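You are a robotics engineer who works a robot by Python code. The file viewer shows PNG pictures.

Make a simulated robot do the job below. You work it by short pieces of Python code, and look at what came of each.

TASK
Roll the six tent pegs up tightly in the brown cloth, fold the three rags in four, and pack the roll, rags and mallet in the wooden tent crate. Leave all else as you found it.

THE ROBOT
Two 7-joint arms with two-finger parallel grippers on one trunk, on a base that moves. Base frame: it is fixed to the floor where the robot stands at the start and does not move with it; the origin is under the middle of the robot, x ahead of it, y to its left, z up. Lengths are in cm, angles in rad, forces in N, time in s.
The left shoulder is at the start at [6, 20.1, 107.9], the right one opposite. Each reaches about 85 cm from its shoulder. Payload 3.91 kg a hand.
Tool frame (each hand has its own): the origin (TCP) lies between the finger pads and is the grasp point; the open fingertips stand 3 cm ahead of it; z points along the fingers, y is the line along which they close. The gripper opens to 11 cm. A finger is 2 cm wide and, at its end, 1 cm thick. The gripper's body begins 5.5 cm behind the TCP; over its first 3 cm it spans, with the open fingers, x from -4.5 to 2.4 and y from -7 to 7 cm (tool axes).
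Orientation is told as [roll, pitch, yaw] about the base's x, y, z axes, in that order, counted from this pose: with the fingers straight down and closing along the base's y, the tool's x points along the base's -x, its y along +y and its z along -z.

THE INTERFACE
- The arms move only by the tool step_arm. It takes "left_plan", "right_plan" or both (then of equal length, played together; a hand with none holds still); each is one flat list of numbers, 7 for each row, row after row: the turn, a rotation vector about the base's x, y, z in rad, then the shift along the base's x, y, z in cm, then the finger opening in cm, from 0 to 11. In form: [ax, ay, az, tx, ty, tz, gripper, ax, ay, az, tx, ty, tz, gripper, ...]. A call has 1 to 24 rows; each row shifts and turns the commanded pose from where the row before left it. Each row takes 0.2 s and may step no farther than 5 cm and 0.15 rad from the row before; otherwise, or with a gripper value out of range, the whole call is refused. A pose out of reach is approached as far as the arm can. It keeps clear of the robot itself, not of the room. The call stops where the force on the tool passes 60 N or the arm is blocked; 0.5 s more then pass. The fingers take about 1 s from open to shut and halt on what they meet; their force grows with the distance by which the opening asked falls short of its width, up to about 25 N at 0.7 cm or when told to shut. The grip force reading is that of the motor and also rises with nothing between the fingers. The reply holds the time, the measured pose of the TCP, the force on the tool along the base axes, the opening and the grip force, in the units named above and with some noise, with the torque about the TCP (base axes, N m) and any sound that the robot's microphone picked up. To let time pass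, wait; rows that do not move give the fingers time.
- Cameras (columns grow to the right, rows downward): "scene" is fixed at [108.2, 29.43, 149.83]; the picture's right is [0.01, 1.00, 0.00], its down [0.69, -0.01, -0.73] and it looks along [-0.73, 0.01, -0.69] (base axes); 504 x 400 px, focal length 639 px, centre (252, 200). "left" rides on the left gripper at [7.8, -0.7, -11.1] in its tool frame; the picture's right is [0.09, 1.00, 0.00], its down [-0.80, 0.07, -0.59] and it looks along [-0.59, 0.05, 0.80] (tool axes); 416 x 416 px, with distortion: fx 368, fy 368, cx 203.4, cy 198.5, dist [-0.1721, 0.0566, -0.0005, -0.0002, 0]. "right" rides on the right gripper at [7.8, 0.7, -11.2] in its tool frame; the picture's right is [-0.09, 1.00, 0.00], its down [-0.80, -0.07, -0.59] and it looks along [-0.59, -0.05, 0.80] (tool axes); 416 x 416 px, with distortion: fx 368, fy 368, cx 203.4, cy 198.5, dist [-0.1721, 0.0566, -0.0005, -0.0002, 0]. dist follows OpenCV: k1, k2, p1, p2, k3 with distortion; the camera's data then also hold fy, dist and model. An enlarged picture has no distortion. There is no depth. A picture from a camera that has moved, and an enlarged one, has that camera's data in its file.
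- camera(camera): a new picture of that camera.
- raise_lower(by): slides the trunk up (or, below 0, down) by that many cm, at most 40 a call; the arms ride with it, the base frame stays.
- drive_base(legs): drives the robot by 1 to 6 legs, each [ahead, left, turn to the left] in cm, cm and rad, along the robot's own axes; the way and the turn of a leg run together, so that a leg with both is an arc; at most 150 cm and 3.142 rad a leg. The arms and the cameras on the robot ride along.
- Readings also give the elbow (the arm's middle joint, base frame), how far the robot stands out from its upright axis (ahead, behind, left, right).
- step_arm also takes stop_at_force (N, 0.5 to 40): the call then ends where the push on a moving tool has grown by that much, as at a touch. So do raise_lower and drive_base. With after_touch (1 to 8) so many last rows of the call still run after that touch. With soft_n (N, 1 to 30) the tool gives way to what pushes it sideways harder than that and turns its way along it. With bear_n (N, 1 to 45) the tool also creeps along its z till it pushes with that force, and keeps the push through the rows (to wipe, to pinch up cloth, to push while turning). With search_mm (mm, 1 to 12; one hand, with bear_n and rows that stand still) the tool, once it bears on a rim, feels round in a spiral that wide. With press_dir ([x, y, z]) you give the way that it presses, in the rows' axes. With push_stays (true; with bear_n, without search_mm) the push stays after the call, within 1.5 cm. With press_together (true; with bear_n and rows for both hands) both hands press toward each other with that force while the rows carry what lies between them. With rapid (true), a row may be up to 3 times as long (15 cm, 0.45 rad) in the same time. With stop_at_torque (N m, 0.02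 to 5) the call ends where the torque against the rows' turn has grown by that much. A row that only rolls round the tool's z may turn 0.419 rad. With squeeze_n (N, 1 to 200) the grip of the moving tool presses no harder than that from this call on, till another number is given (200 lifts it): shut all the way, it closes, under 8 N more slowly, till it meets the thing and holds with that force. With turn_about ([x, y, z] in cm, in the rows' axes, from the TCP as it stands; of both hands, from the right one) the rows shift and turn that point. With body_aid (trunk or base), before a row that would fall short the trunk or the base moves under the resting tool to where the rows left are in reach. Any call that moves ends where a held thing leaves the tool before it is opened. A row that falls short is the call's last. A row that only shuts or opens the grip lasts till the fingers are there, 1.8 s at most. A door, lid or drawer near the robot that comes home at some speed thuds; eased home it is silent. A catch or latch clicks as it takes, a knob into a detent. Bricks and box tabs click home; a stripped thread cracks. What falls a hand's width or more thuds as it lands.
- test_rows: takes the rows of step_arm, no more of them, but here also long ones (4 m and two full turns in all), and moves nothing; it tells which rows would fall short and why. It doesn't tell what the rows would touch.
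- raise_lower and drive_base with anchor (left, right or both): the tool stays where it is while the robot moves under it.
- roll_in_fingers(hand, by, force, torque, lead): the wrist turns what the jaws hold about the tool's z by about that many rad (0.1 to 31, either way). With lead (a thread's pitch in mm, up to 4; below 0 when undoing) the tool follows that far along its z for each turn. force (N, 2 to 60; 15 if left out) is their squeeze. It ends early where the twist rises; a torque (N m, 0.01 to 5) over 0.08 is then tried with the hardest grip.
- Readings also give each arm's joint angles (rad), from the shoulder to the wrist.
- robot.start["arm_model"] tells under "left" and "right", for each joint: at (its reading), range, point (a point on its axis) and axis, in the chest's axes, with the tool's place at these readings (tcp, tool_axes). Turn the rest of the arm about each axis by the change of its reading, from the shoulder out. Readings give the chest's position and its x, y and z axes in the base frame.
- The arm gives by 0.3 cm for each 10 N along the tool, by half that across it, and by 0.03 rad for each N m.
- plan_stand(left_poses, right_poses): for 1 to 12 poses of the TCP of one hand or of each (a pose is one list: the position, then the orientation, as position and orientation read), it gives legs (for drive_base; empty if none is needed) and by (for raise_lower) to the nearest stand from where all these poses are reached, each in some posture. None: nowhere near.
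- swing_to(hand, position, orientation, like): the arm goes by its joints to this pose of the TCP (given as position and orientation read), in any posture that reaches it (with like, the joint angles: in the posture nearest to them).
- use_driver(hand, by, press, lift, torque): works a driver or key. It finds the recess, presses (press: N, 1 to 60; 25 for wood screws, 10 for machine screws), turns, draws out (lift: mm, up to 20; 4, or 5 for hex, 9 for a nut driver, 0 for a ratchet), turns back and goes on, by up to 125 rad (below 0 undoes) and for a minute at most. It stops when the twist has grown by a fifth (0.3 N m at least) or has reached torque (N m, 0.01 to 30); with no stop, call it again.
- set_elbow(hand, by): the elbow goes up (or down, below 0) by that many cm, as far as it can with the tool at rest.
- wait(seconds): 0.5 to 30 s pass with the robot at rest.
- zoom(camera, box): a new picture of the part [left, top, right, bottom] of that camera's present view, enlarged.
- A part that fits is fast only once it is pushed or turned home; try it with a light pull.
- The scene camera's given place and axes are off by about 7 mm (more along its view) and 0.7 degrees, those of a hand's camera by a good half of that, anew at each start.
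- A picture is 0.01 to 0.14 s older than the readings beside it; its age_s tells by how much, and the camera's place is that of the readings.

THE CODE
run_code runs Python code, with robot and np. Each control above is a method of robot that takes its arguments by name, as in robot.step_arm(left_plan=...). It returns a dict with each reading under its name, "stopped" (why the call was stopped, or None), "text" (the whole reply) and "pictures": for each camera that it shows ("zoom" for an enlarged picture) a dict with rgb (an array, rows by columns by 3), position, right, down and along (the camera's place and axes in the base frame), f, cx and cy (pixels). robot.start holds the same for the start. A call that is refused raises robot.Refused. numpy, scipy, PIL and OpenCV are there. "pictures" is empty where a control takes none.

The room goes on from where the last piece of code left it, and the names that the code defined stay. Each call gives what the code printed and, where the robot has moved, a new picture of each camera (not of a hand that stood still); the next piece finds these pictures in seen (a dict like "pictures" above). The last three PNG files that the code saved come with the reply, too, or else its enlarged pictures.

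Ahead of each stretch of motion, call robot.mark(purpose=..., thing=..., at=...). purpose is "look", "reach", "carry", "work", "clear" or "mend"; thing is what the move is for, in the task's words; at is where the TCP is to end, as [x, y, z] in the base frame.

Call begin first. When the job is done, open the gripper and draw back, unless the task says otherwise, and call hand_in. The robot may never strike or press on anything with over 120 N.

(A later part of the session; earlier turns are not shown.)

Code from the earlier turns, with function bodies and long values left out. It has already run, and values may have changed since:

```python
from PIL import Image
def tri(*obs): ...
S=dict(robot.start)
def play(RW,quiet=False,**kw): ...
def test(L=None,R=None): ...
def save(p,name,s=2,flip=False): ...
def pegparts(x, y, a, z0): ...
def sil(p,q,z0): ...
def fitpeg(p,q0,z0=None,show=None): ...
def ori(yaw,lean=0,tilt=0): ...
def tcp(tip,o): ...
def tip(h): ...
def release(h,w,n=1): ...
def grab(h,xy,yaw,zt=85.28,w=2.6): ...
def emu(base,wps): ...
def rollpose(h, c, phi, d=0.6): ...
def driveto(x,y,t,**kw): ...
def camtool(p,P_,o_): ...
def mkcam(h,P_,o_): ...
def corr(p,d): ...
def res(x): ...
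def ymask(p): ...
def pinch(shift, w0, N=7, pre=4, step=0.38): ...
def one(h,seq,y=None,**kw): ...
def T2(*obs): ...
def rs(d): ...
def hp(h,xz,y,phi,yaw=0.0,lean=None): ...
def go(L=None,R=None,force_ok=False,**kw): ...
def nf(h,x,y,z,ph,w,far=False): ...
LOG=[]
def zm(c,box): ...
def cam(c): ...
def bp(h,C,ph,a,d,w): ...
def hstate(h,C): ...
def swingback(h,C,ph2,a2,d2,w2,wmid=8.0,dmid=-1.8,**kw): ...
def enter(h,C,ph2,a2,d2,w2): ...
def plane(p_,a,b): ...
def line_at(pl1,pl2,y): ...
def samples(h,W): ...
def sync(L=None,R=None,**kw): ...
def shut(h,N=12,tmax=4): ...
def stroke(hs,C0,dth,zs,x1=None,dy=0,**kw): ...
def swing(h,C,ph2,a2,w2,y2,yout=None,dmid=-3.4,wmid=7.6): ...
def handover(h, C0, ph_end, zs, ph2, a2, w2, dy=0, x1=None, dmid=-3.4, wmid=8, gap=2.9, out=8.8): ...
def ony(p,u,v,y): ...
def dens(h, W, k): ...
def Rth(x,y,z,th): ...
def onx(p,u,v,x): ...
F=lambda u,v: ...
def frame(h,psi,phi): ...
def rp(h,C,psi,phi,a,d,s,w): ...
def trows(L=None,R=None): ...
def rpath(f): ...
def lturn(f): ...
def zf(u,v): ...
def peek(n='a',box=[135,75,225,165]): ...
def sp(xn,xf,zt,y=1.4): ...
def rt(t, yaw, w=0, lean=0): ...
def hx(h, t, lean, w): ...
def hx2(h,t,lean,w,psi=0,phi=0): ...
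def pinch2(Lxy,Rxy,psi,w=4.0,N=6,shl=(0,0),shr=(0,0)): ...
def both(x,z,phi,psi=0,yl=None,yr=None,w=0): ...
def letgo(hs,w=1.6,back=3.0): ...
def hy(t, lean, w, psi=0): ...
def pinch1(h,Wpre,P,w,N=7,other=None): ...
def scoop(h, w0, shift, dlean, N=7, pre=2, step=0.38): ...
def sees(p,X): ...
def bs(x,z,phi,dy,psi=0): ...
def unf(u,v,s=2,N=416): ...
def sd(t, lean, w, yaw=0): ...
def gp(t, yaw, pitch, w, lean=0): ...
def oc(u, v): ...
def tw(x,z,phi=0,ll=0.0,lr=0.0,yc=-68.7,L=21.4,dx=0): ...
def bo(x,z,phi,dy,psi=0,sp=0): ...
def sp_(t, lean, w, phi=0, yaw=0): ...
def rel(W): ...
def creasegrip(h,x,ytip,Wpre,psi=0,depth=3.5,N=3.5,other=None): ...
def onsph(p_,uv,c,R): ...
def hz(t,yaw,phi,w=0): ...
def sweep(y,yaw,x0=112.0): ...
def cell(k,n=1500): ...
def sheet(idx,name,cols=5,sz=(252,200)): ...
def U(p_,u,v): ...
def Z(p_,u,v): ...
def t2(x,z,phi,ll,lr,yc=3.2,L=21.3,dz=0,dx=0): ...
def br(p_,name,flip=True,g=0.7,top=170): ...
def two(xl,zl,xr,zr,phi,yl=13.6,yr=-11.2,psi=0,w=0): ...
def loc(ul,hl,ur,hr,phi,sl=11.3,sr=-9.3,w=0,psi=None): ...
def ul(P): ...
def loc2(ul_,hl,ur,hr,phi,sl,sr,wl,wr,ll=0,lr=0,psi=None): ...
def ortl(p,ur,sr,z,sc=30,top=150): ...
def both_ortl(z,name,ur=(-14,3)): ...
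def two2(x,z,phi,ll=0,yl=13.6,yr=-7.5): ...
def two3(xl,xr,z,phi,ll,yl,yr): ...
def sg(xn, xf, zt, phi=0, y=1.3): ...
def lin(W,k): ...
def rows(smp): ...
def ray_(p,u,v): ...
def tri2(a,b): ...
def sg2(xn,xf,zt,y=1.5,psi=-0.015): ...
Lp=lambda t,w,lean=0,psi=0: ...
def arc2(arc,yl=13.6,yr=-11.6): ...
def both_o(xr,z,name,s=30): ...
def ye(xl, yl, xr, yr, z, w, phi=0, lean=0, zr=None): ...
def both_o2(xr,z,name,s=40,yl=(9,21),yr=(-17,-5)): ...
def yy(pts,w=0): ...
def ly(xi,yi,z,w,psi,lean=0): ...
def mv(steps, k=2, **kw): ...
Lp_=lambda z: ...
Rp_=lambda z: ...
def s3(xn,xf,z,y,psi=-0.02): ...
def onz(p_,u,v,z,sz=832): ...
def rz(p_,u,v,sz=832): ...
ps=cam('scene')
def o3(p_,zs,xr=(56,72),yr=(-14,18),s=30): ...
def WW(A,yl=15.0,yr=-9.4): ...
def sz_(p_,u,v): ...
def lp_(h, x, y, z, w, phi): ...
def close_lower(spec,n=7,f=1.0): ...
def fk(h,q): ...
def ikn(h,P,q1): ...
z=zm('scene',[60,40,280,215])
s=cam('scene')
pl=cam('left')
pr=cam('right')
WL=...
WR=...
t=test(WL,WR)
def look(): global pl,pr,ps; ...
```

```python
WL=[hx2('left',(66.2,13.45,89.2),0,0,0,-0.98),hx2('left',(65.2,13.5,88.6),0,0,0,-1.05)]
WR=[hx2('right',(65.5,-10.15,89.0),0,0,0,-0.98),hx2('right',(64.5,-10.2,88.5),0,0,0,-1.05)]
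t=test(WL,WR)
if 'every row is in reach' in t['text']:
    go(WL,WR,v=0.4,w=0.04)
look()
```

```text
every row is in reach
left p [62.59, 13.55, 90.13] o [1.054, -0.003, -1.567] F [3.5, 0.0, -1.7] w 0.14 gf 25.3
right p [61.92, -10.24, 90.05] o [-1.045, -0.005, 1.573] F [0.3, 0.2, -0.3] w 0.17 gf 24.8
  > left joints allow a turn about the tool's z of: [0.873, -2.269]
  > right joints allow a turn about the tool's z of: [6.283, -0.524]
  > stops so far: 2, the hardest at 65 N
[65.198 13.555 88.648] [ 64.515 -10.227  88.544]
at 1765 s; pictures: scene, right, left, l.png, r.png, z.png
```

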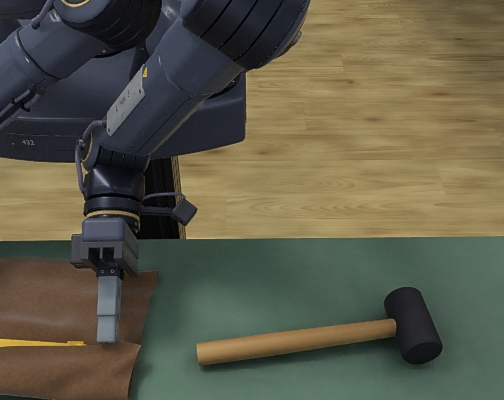

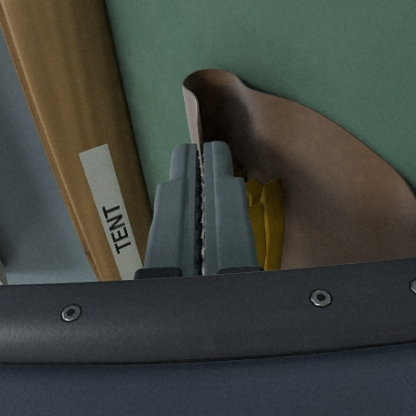

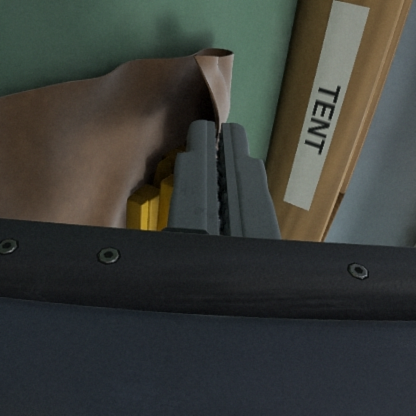

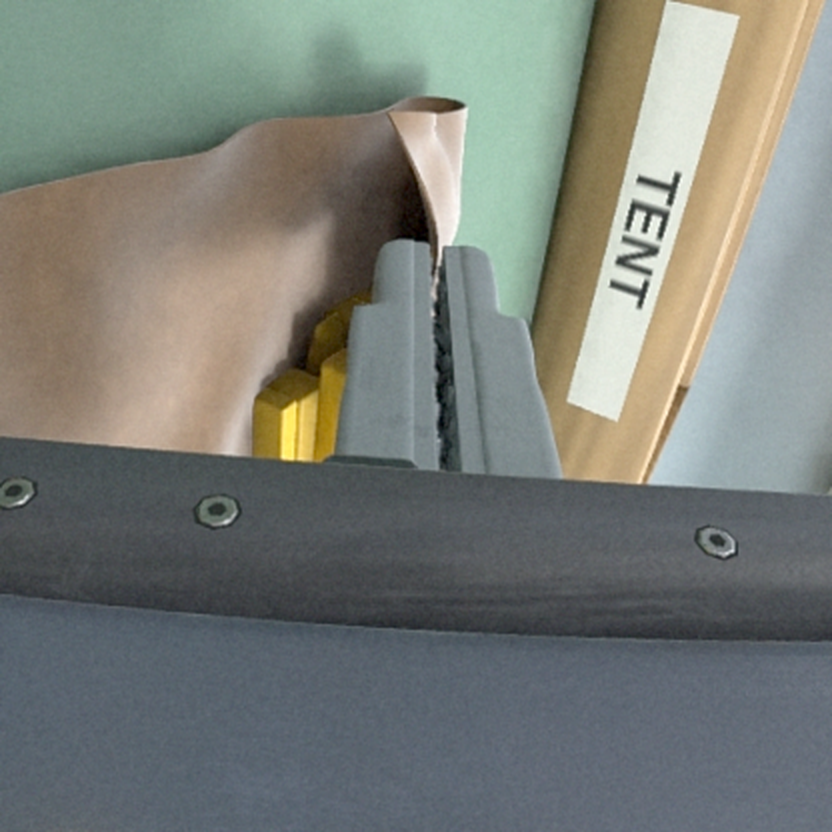

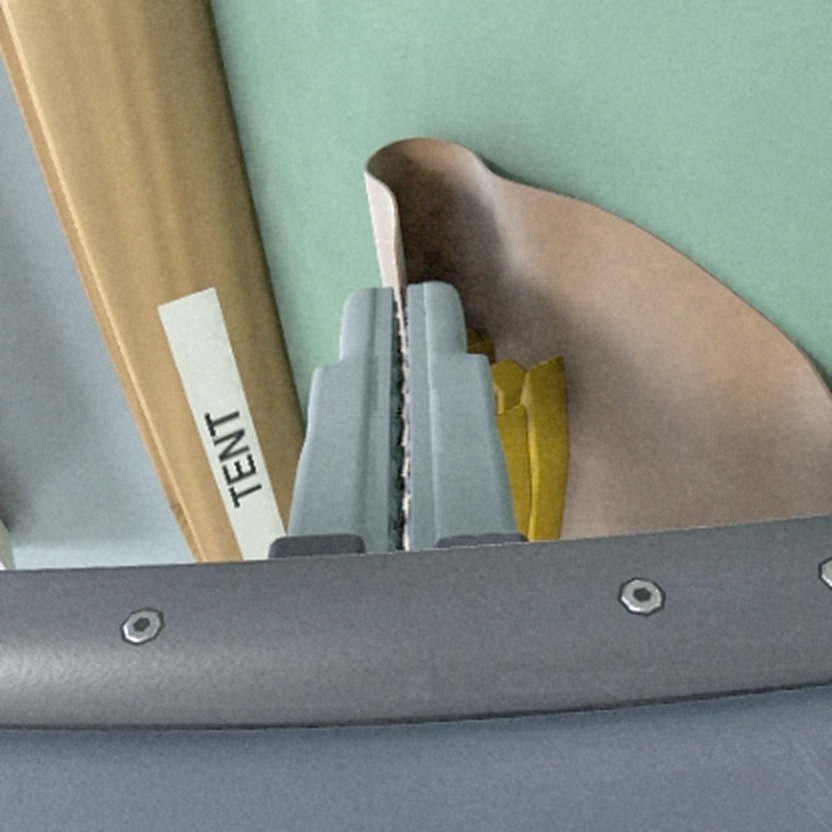

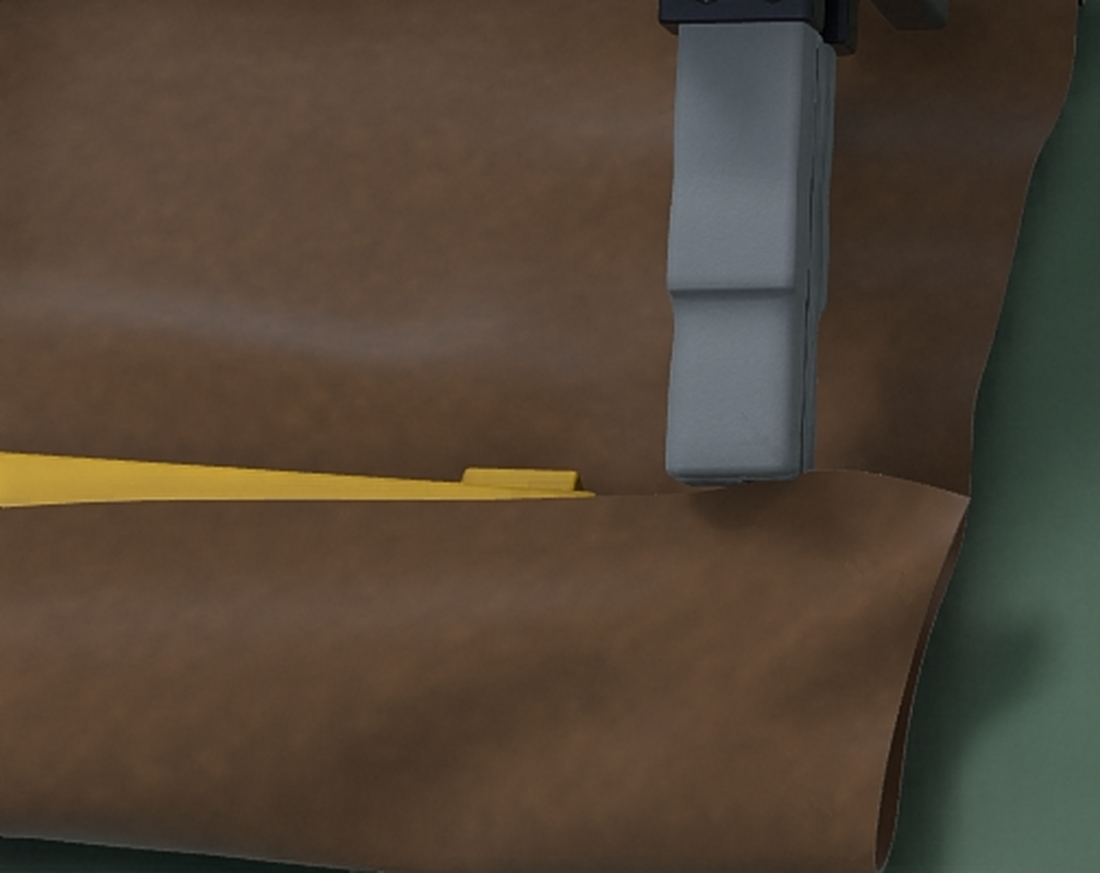

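```python
def sc(u,v,z): return onz(ps,u,v,z,1100)
print('bend left end',sc(880,868,85.6),sc(880,868,86.5))
print('far side y~2',sc(0,838,86.3),sc(0,838,85.3),sc(330,870,86.3))
print('edge',sc(0,506,87.8),sc(300,498,88),sc(600,495,88.4),sc(968,497,87.3))
print('D near top',sc(0,453,87.55),sc(460,482,87.55))
for nm,p_,uv,zs in [('R bend',pr,(372,160),(86.2,87,87.5)),('R',pr,(420,140),(85.5,86.2)),('R',pr,(490,170),(85.2,)),('L bend',pl,(464,104),(85.6,86.2)),('L',pl,(400,104),(85.2,)),('L corner',pl,(388,112),(87,87.5))]:
    print(nm,[onz(p_,*uv,z_).tolist() for z_ in zs])
print(tri(sz_(ps,968,497),rz(pl,388,112)),tri(sz_(ps,880,868),rz(pl,464,104)))
```

```text
bend left end [70.78 16.54 85.6 ] [71.3  16.72 86.5 ]
far side y~2 [70.37  2.36 86.3 ] [69.78  1.94 85.3 ] [71.05  7.83 86.3 ]
edge [65.03  1.33 87.8 ] [65.1   6.42 88.  ] [65.41 11.57 88.4 ] [64.81 17.53 87.3 ]
D near top [63.78  0.93 87.55] [64.52  8.9  87.55]
R bend [[70.15, -11.87, 86.2], [68.49, -12.49, 87.0], [67.44, -12.87, 87.5]]
R [[68.61, -12.61, 85.5], [67.38, -13.05, 86.2]]
R [[65.94, -12.42, 85.2]]
L bend [[72.27, 15.57, 85.6], [70.95, 15.93, 86.2]]
L [[69.15, 16.04, 85.2]]
L corner [[65.47, 16.9, 87.0], [64.61, 17.17, 87.5]]
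(array([64.783, 17.327, 87.357]), [0.21, 0.21]) (array([70.97 , 16.282, 86.116]), [0.36, 0.36])
at 1765 s; pictures: none, as the robot has not moved
```

```python
robot.mark(purpose='work',thing='brown cloth, far edge over the pegs',at=[60.9,13.6,89.9])
WL=[hx2('left',(63.4,13.6,88.3),0,0,0,-1.0)]
WR=[hx2('right',(62.4,-10.25,88.2),0,0,0,-1.0)]
t=test(WL,WR)
if 'every row is in reach' in t['text']:
    go(WL,WR,v=0.3,w=0.04)
look()
```

```text
every row is in reach
left p [60.99, 13.6, 89.92] o [0.998, -0.005, -1.569] F [3.3, 0.0, -1.3] w 0.14 gf 25.0
right p [59.89, -10.21, 89.82] o [-1.005, 0.003, 1.574] F [0.7, 0.4, -0.3] w 0.17 gf 25.1
  > left joints allow a turn about the tool's z of: [0.698, -2.443]
  > right joints allow a turn about the tool's z of: [6.283, -0.524]
  > stops so far: 2, the hardest at 65 N
[63.511 13.596 88.294] [ 62.422 -10.207  88.212]
at 1767 s; pictures: scene, right, left, l.png, r.png, z.png
```

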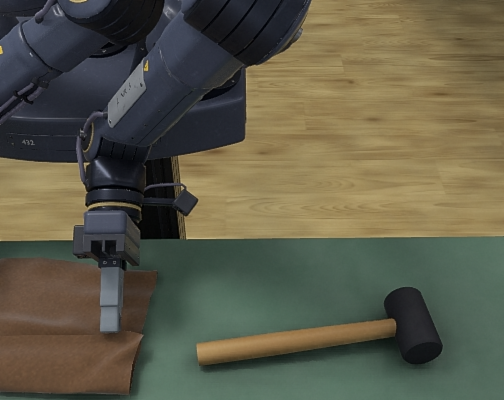

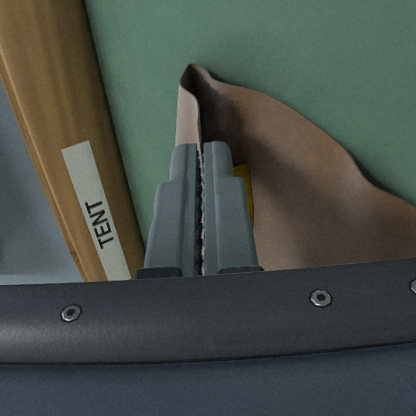

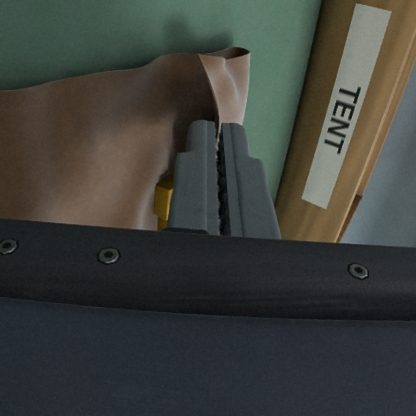

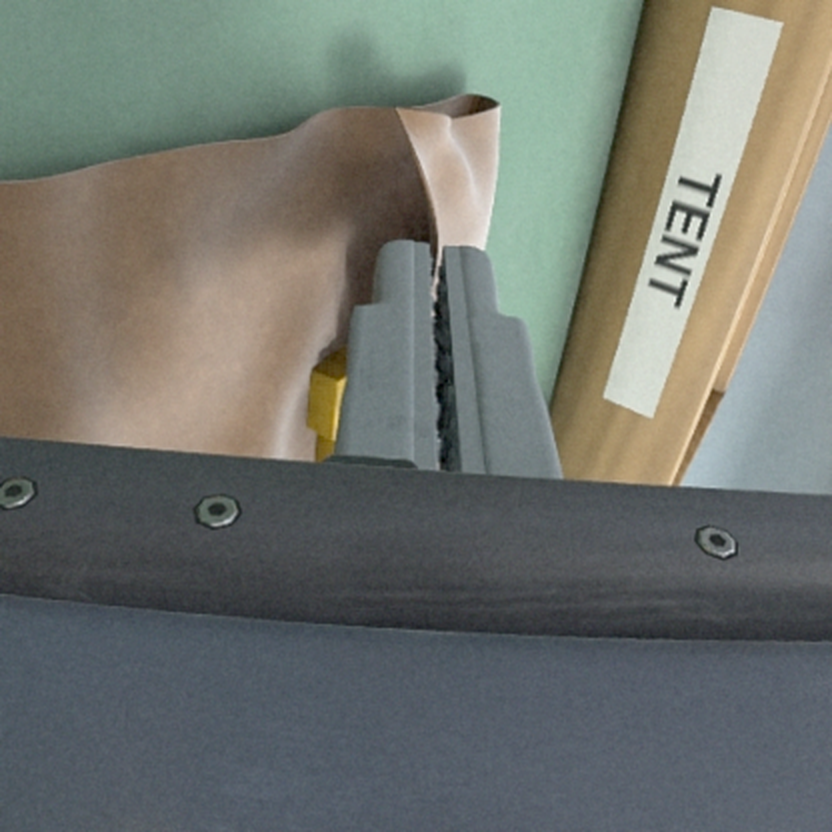

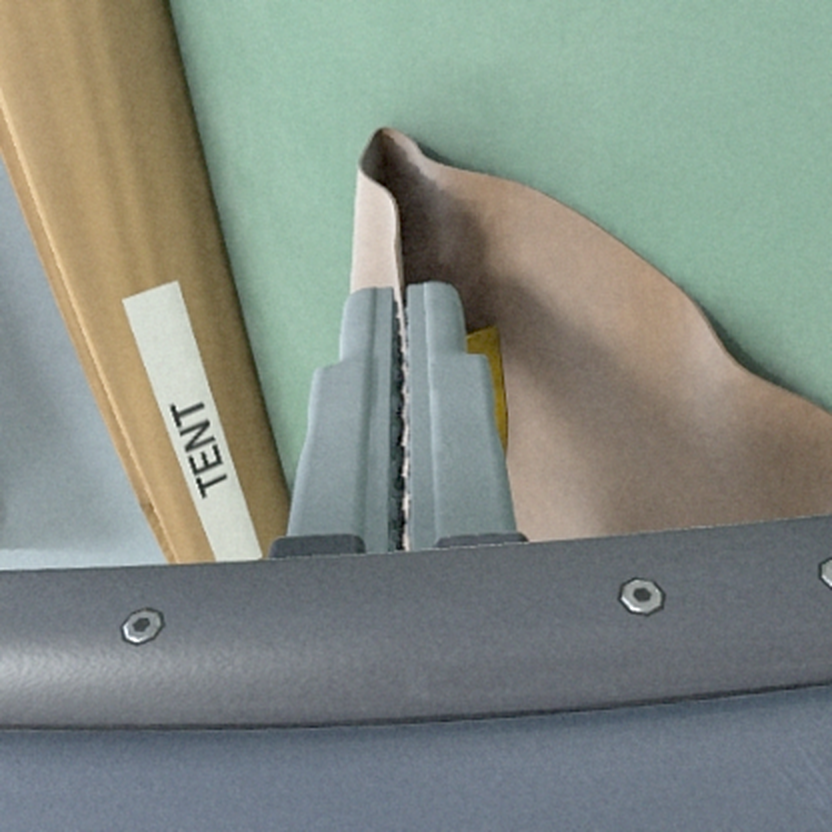

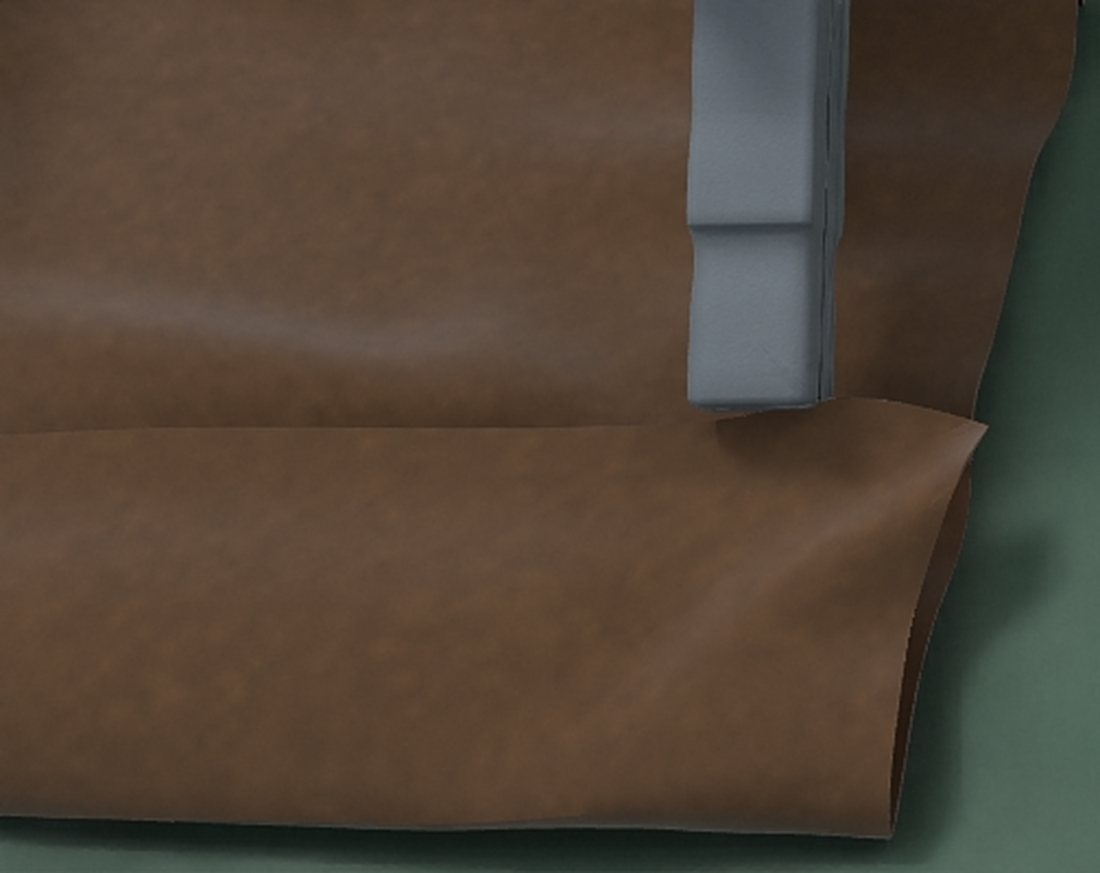

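```python
print('far side y~2',sc(0,815,86.3),sc(0,815,87.2),sc(600,826,86.3),sc(600,826,87.2))
print('shadow',sc(0,840,85.05))
print('edge',sc(0,435,87.8),sc(300,427,88),sc(600,426,88.2))
print(tri(sz_(ps,988,427),rz(pl,397,107)),tri(sz_(ps,891,836),rz(pl,498,104)))
for nm,p_,uv,zs in [('R bend',pr,(385,128),(85.5,86.2,87)),('R',pr,(360,168),(86.5,87.5)),('R',pr,(432,160),(85.2,)),('R peg tip D',pr,(497,328),(87.0,87.4)),('L lug',pl,(312,372),(87.5,))]:
    print(nm,[onz(p_,*uv,z_).tolist() for z_ in zs])
a=zm('left',[100,20,300,220]);br(a,'l2',flip=False);b=zm('right',[110,30,310,230]);br(b,'r2',flip=False)
```

```text
far side y~2 [69.96  2.25 86.3 ] [70.49  2.63 87.2 ] [70.34 12.04 86.3 ] [70.87 12.29 87.2 ]
shadow [69.67  1.84 85.05]
edge [63.59  0.94 87.8 ] [63.66  6.11 88.  ] [63.88 11.28 88.2 ]
(array([63.174, 17.465, 87.096]), [0.22, 0.22]) (array([70.252, 16.292, 85.889]), [0.41, 0.41])
R bend [[67.29, -12.9, 85.5], [66.04, -13.3, 86.2], [64.63, -13.77, 87.0]]
R [[67.05, -12.11, 86.5], [65.1, -12.85, 87.5]]
R [[65.59, -12.34, 85.2]]
R peg tip D [[60.77, -10.34, 87.0], [60.25, -10.74, 87.4]]
L lug [[60.28, 12.57, 87.5]]
at 1767 s; pictures: l2.png, r2.png
```

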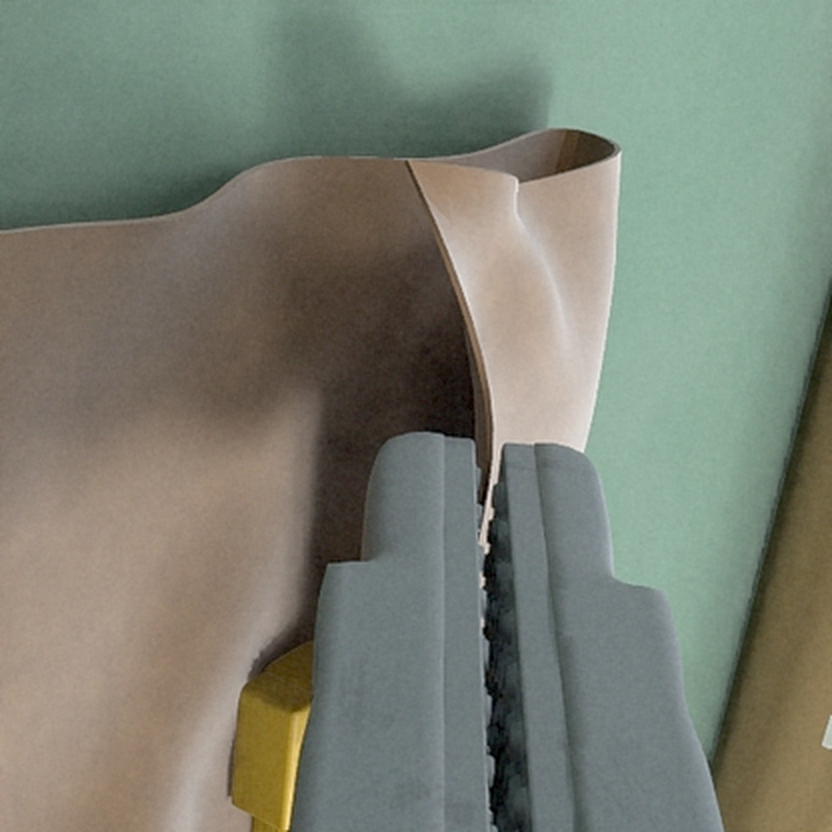

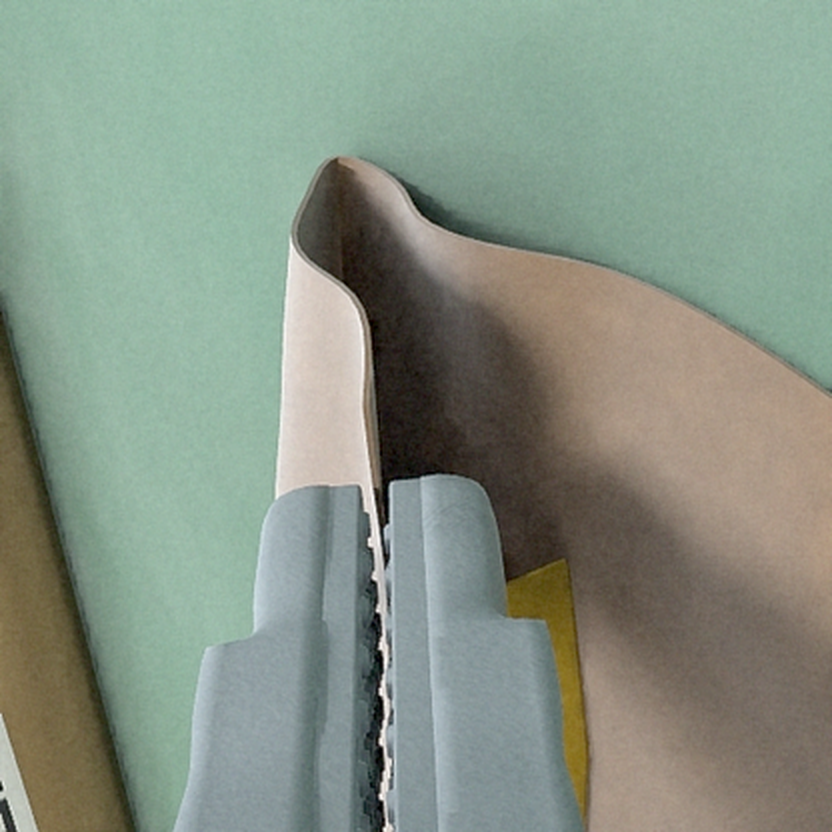

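```python
WL=[hx2('left',(62.4,13.6,87.9),0,0,0,-0.92)]
WR=[hx2('right',(61.5,-10.25,87.8),0,0,0,-0.92)]
t=test(WL,WR)
if 'every row is in reach' in t['text']:
    go(WL,WR,v=0.25,w=0.04)
look()
```

```text
every row is in reach
left p [60.02, 13.56, 89.74] o [0.925, 0.002, -1.571] F [3.1, -0.3, -1.3] w 0.14 gf 24.2
right p [59.1, -10.26, 89.69] o [-0.915, 0.003, 1.569] F [0.6, 0.5, -0.5] w 0.17 gf 25.1
  > left joints allow a turn about the tool's z of: [0.698, -2.618]
  > right joints allow a turn about the tool's z of: [6.283, -0.698]
  > stops so far: 2, the hardest at 65 N
[62.416 13.563 87.934] [ 61.478 -10.27   87.861]
at 1768 s; pictures: scene, right, left, l.png, r.png, z.png
```

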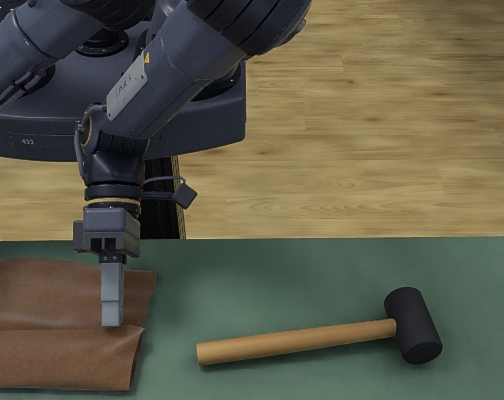

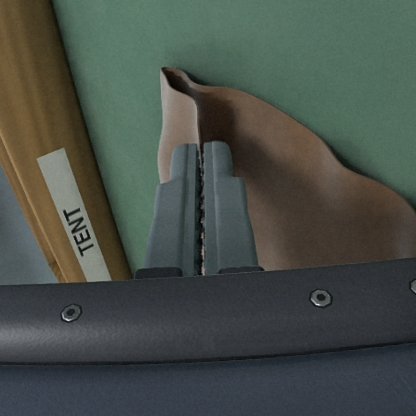

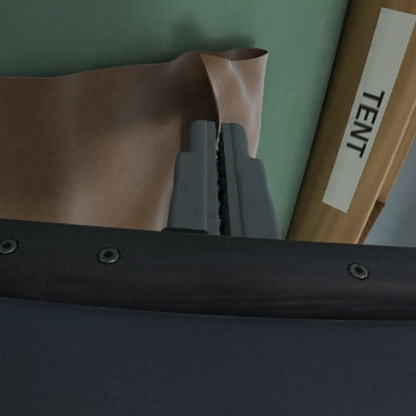

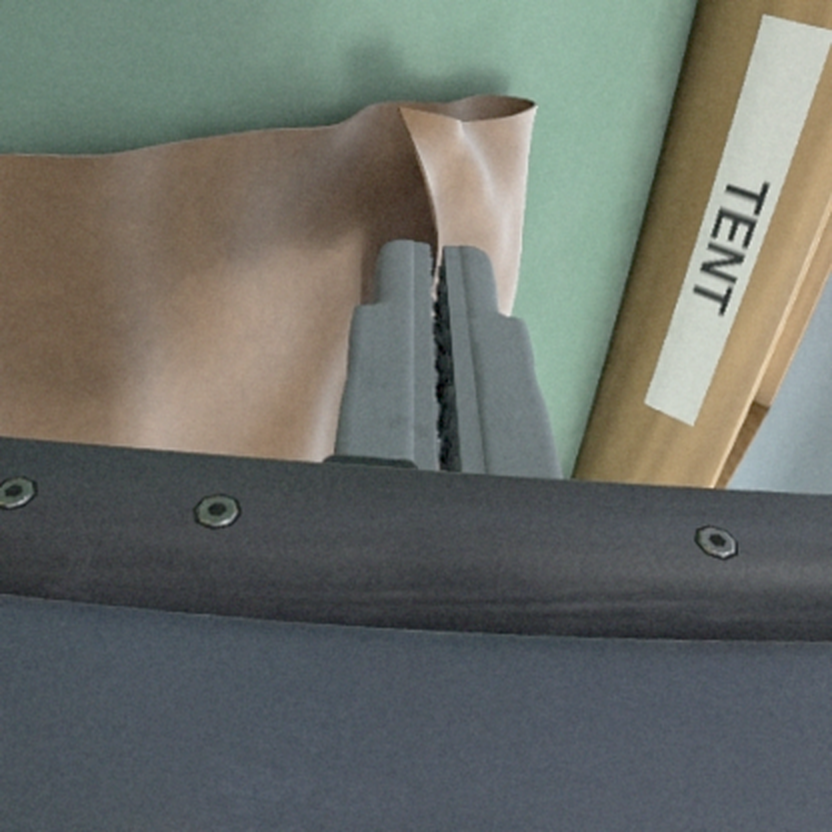

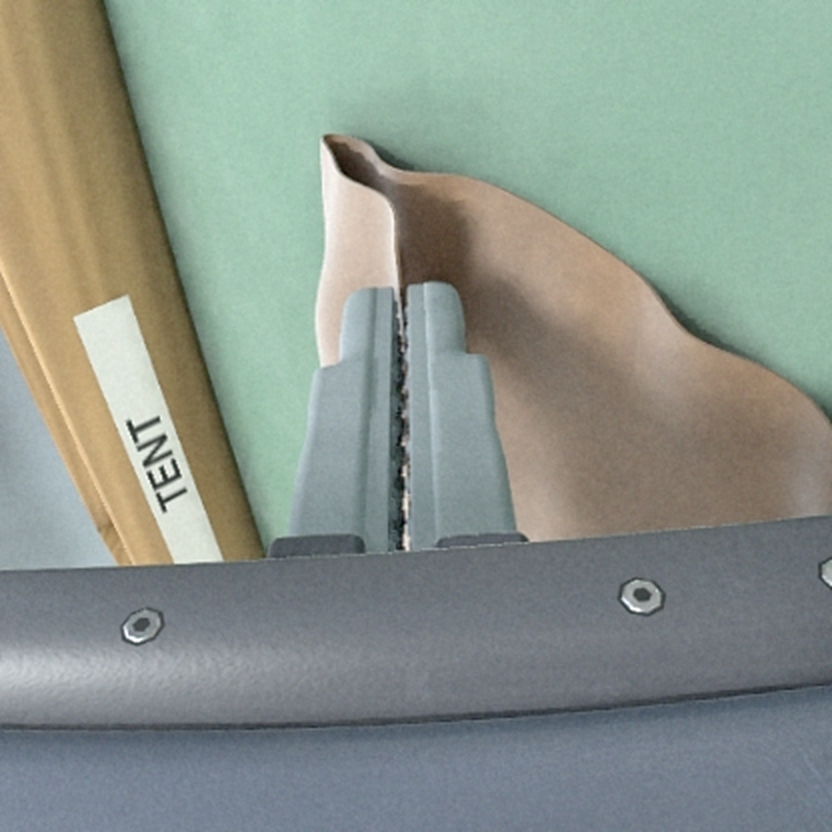

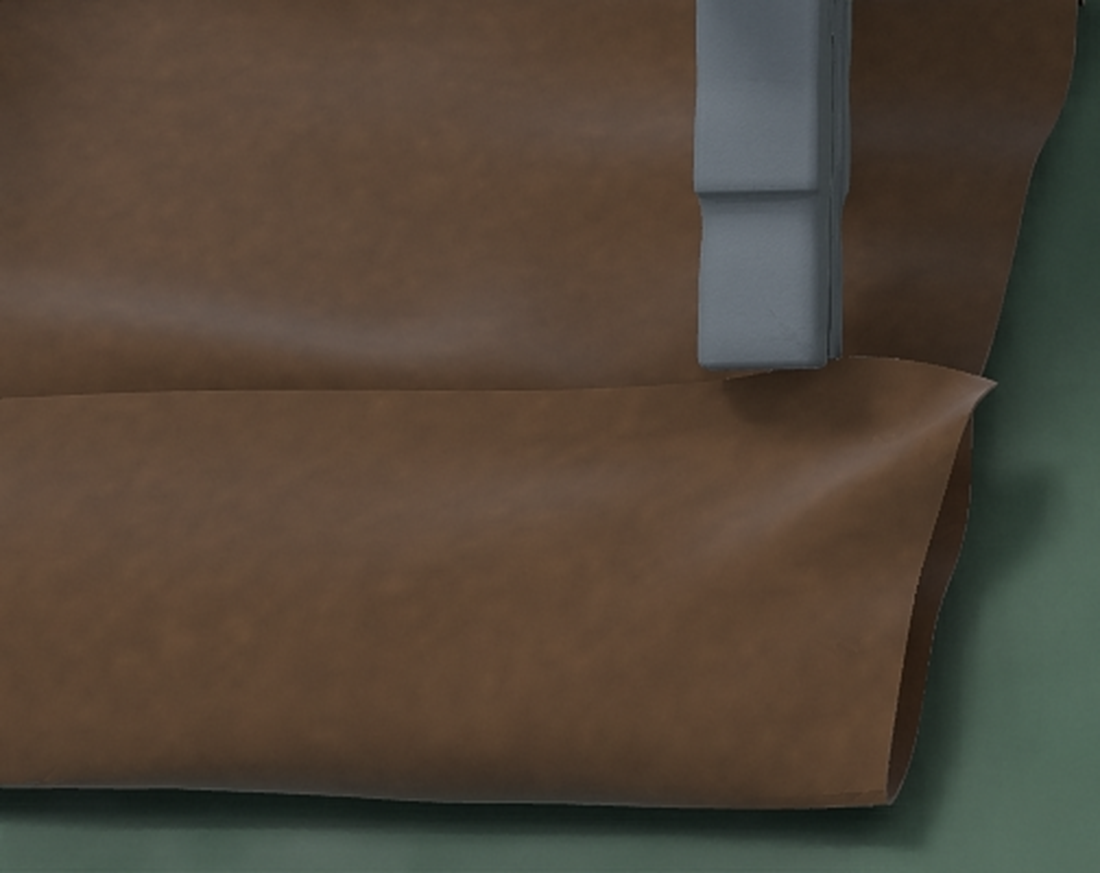

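```python
WL=[hx2('left',(62.1,13.65,87.2),0,0,0,-0.86),hx2('left',(62.2,13.65,86.4),0,0,0,-0.8)]
WR=[hx2('right',(61.1,-10.3,87.1),0,0,0,-0.86),hx2('right',(61.1,-10.3,86.4),0,0,0,-0.8)]
t=test(WL,WR)
if 'every row is in reach' in t['text']:
    go(WL,WR,v=0.25,w=0.04)
look()
```

```text
every row is in reach
left p [60.09, 13.71, 88.46] o [0.792, -0.002, -1.574] F [2.7, -0.6, -0.4] w 0.14 gf 25.5
right p [59.01, -10.3, 88.52] o [-0.801, 0.0, 1.574] F [0.5, 1.0, 0.3] w 0.17 gf 24.4
  > left joints allow a turn about the tool's z of: [1.047, -2.967]
  > right joints allow a turn about the tool's z of: [6.283, -0.873]
  > stops so far: 2, the hardest at 65 N
[62.225 13.699 86.353] [ 61.164 -10.293  86.432]
at 1770 s; pictures: scene, right, left, l.png, r.png, z.png
```

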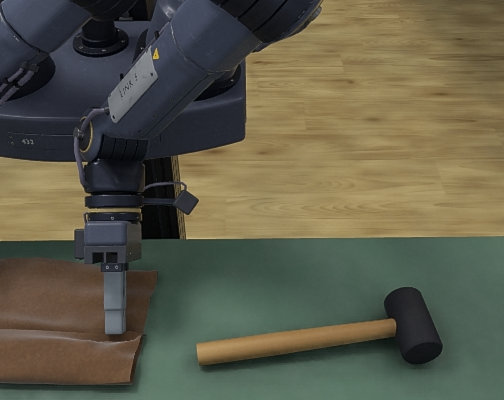

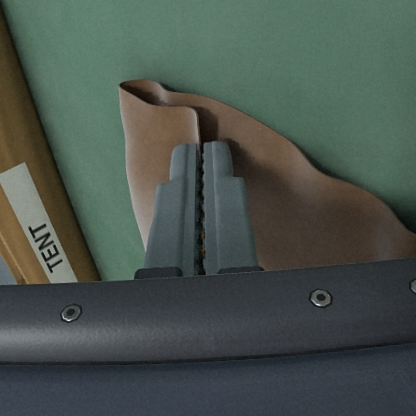

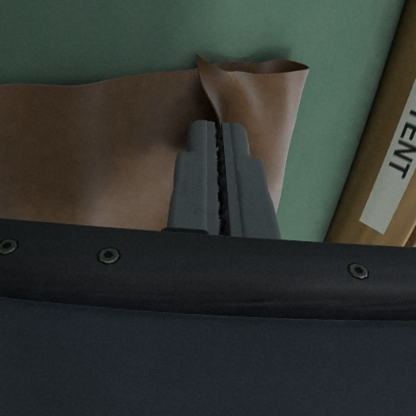

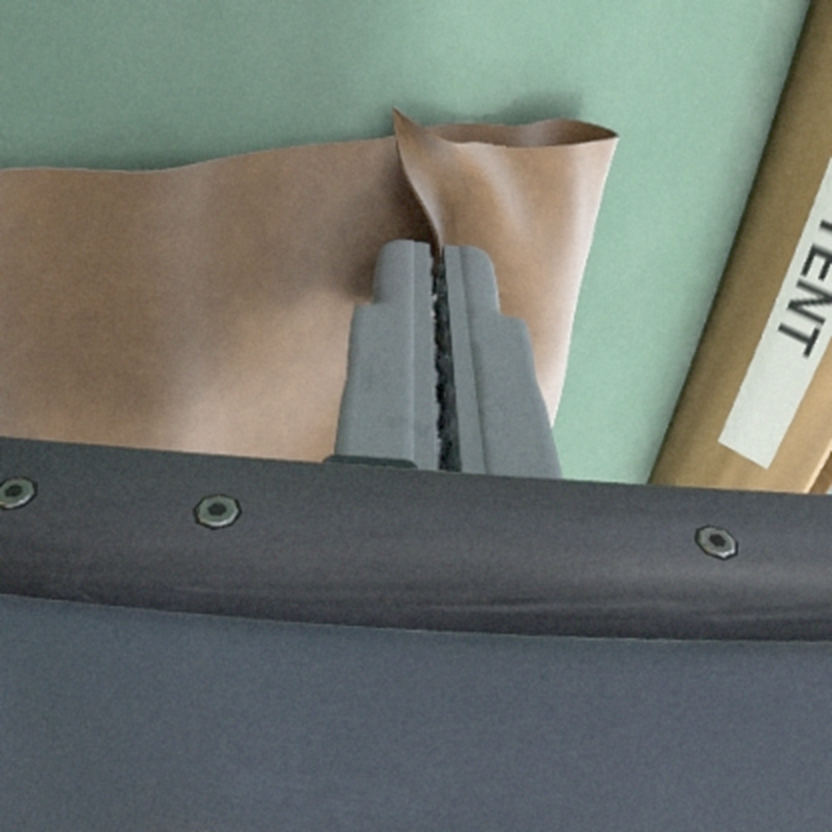

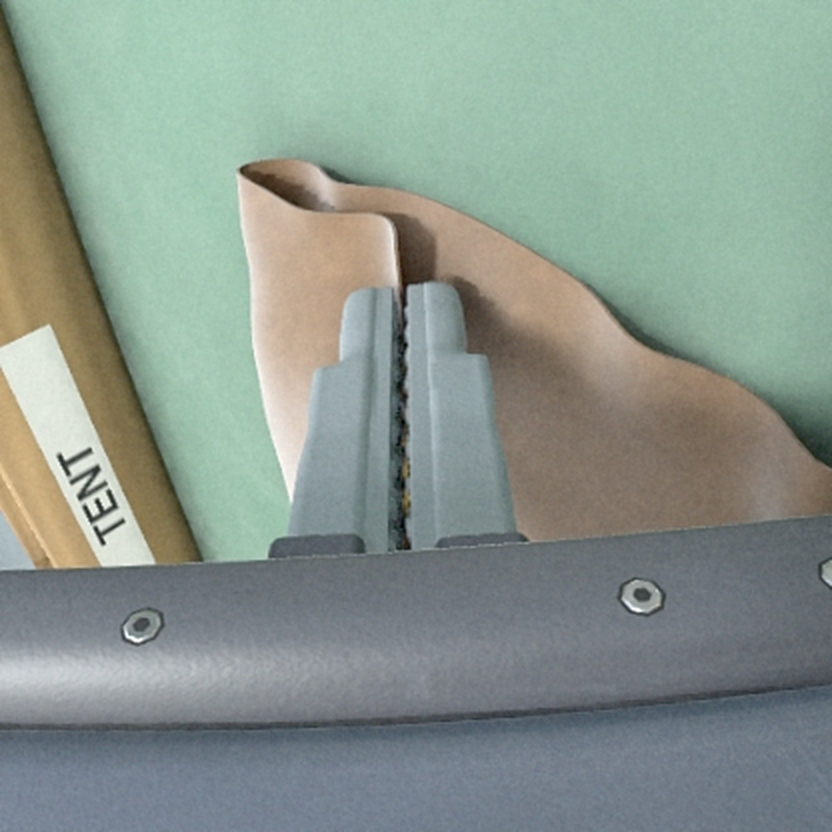

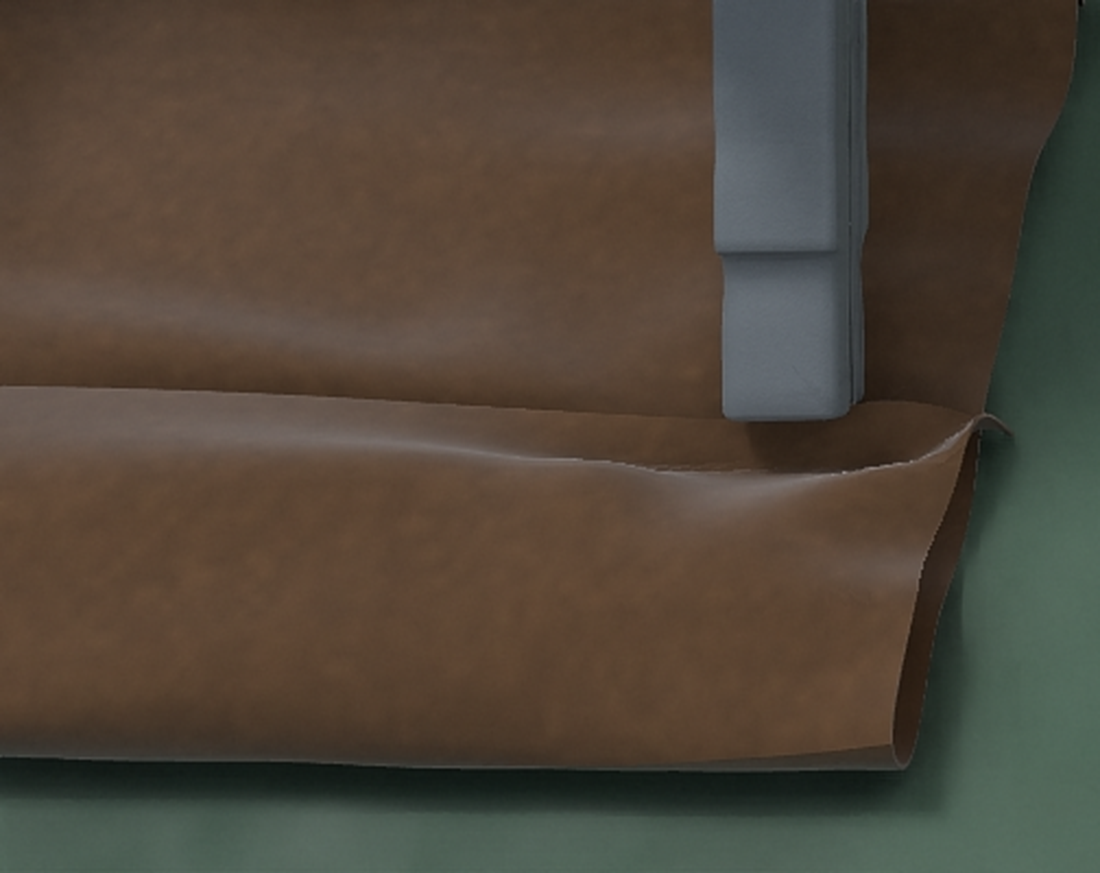

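```python
robot.mark(purpose='clear',thing='brown cloth, far edge',at=[57.5,13.7,91.5])
RW={}
for h in ['left','right']:
    RW[h]=[[0,0,0,0,0,0.12,0.6],[0,0,0,0,0,0.12,1.3],[0,0,0,0,0,0,1.3],[0,0,0,0,0,0,1.3]]+[[0,0,0,-0.45,0,0.25,1.3]]*3
r=play(RW,quiet=True,squeeze_n=200)
WL=[hx2('left',(58.5,13.7,90.0),0,2.5,0,-0.45)]
WR=[hx2('right',(57.8,-10.3,90.0),0,2.5,0,-0.45)]
t=test(WL,WR)
if 'every row is in reach' in t['text']:
    go(WL,WR,v=1.0,w=0.08)
look()
```

```text
every row is in reach
left p [57.2, 13.66, 92.69] o [0.456, 0.0, -1.571] F [1.7, 0.9, -0.3] w 2.44 gf 0.0
right p [56.51, -10.39, 92.69] o [-0.454, 0.002, 1.567] F [0.0, 0.3, -0.6] w 2.46 gf 0.0
  > left joints allow a turn about the tool's z of: [4.014, -3.142]
  > right joints allow a turn about the tool's z of: [6.283, -3.316]
  > stops so far: 2, the hardest at 65 N
[58.521 13.66  89.997] [ 57.826 -10.4    89.994]
at 1773 s; pictures: scene, right, left, l.png, r.png, z.png
```

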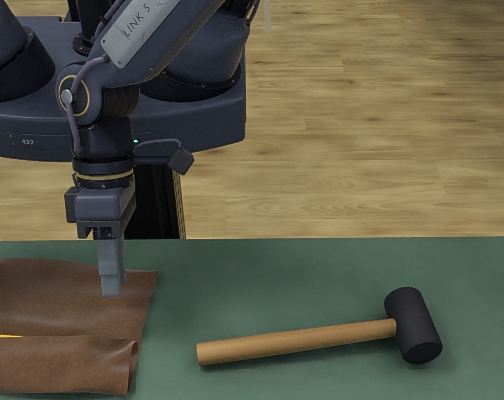

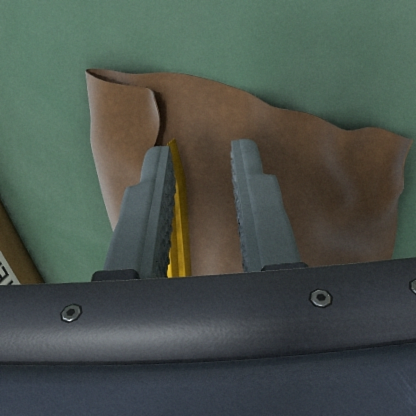

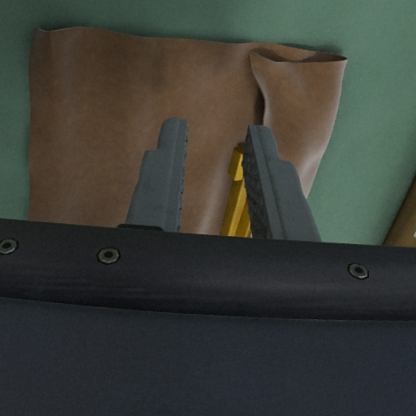

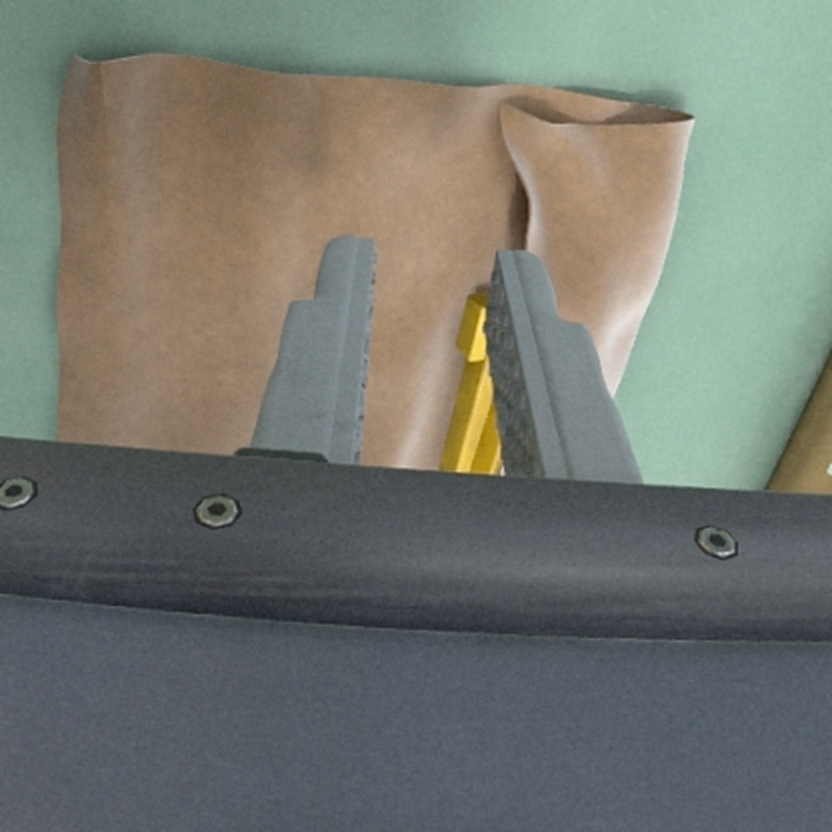

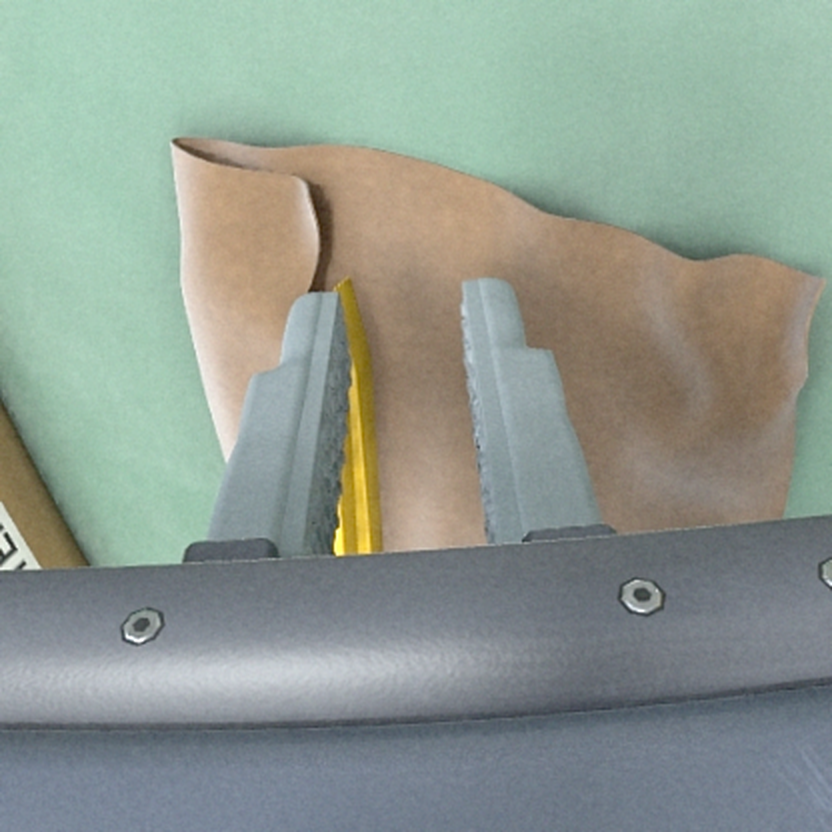

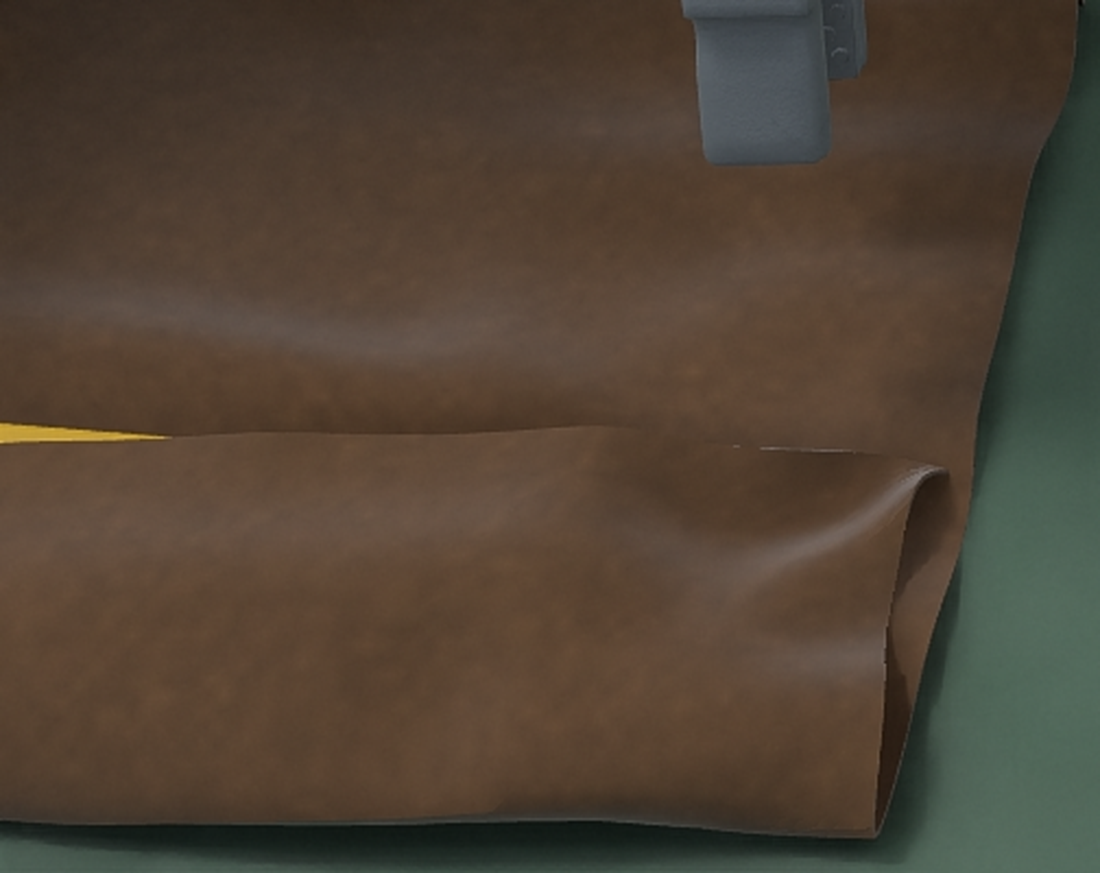

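```python
a=zm('left',[170,100,310,240]);br(a,'l2',flip=False);b=zm('right',[110,120,270,280]);br(b,'r2',flip=False)
print('D near top',sc(0,423,87.55),sc(165,436,87.55),'edge',sc(0,443,87.8),sc(600,427,87.8))
print('L lug',onz(pl,460,345,87.5),onz(pl,470,295,87.5),onz(pl,445,465,87.5),onz(pl,445,465,86.3))
print('R tip',onz(pr,348,279,87.0),onz(pr,370,350,87.5),onz(pr,383,550,87.5),onz(pr,370,350,86.0),onz(pr,383,550,86.0))
both_o((46,74),85.3,'o',s=28)
```

```text
D near top [63.16  0.76 87.55] [63.48  3.66 87.55] edge [63.75  0.99 87.8 ] [63.62 11.17 87.8 ]
L lug [61.1  10.03 87.5 ] [61.18 11.65 87.5 ] [61.23  5.39 87.5 ] [62.04  4.11 86.3 ]
R tip [61.15 -9.45 87.  ] [60.46 -7.57 87.5 ] [61.16  1.   87.5 ] [61.42 -6.45 86.  ] [62.2   3.01 86.  ]
at 1773 s; pictures: l2.png, r2.png, o.png
```

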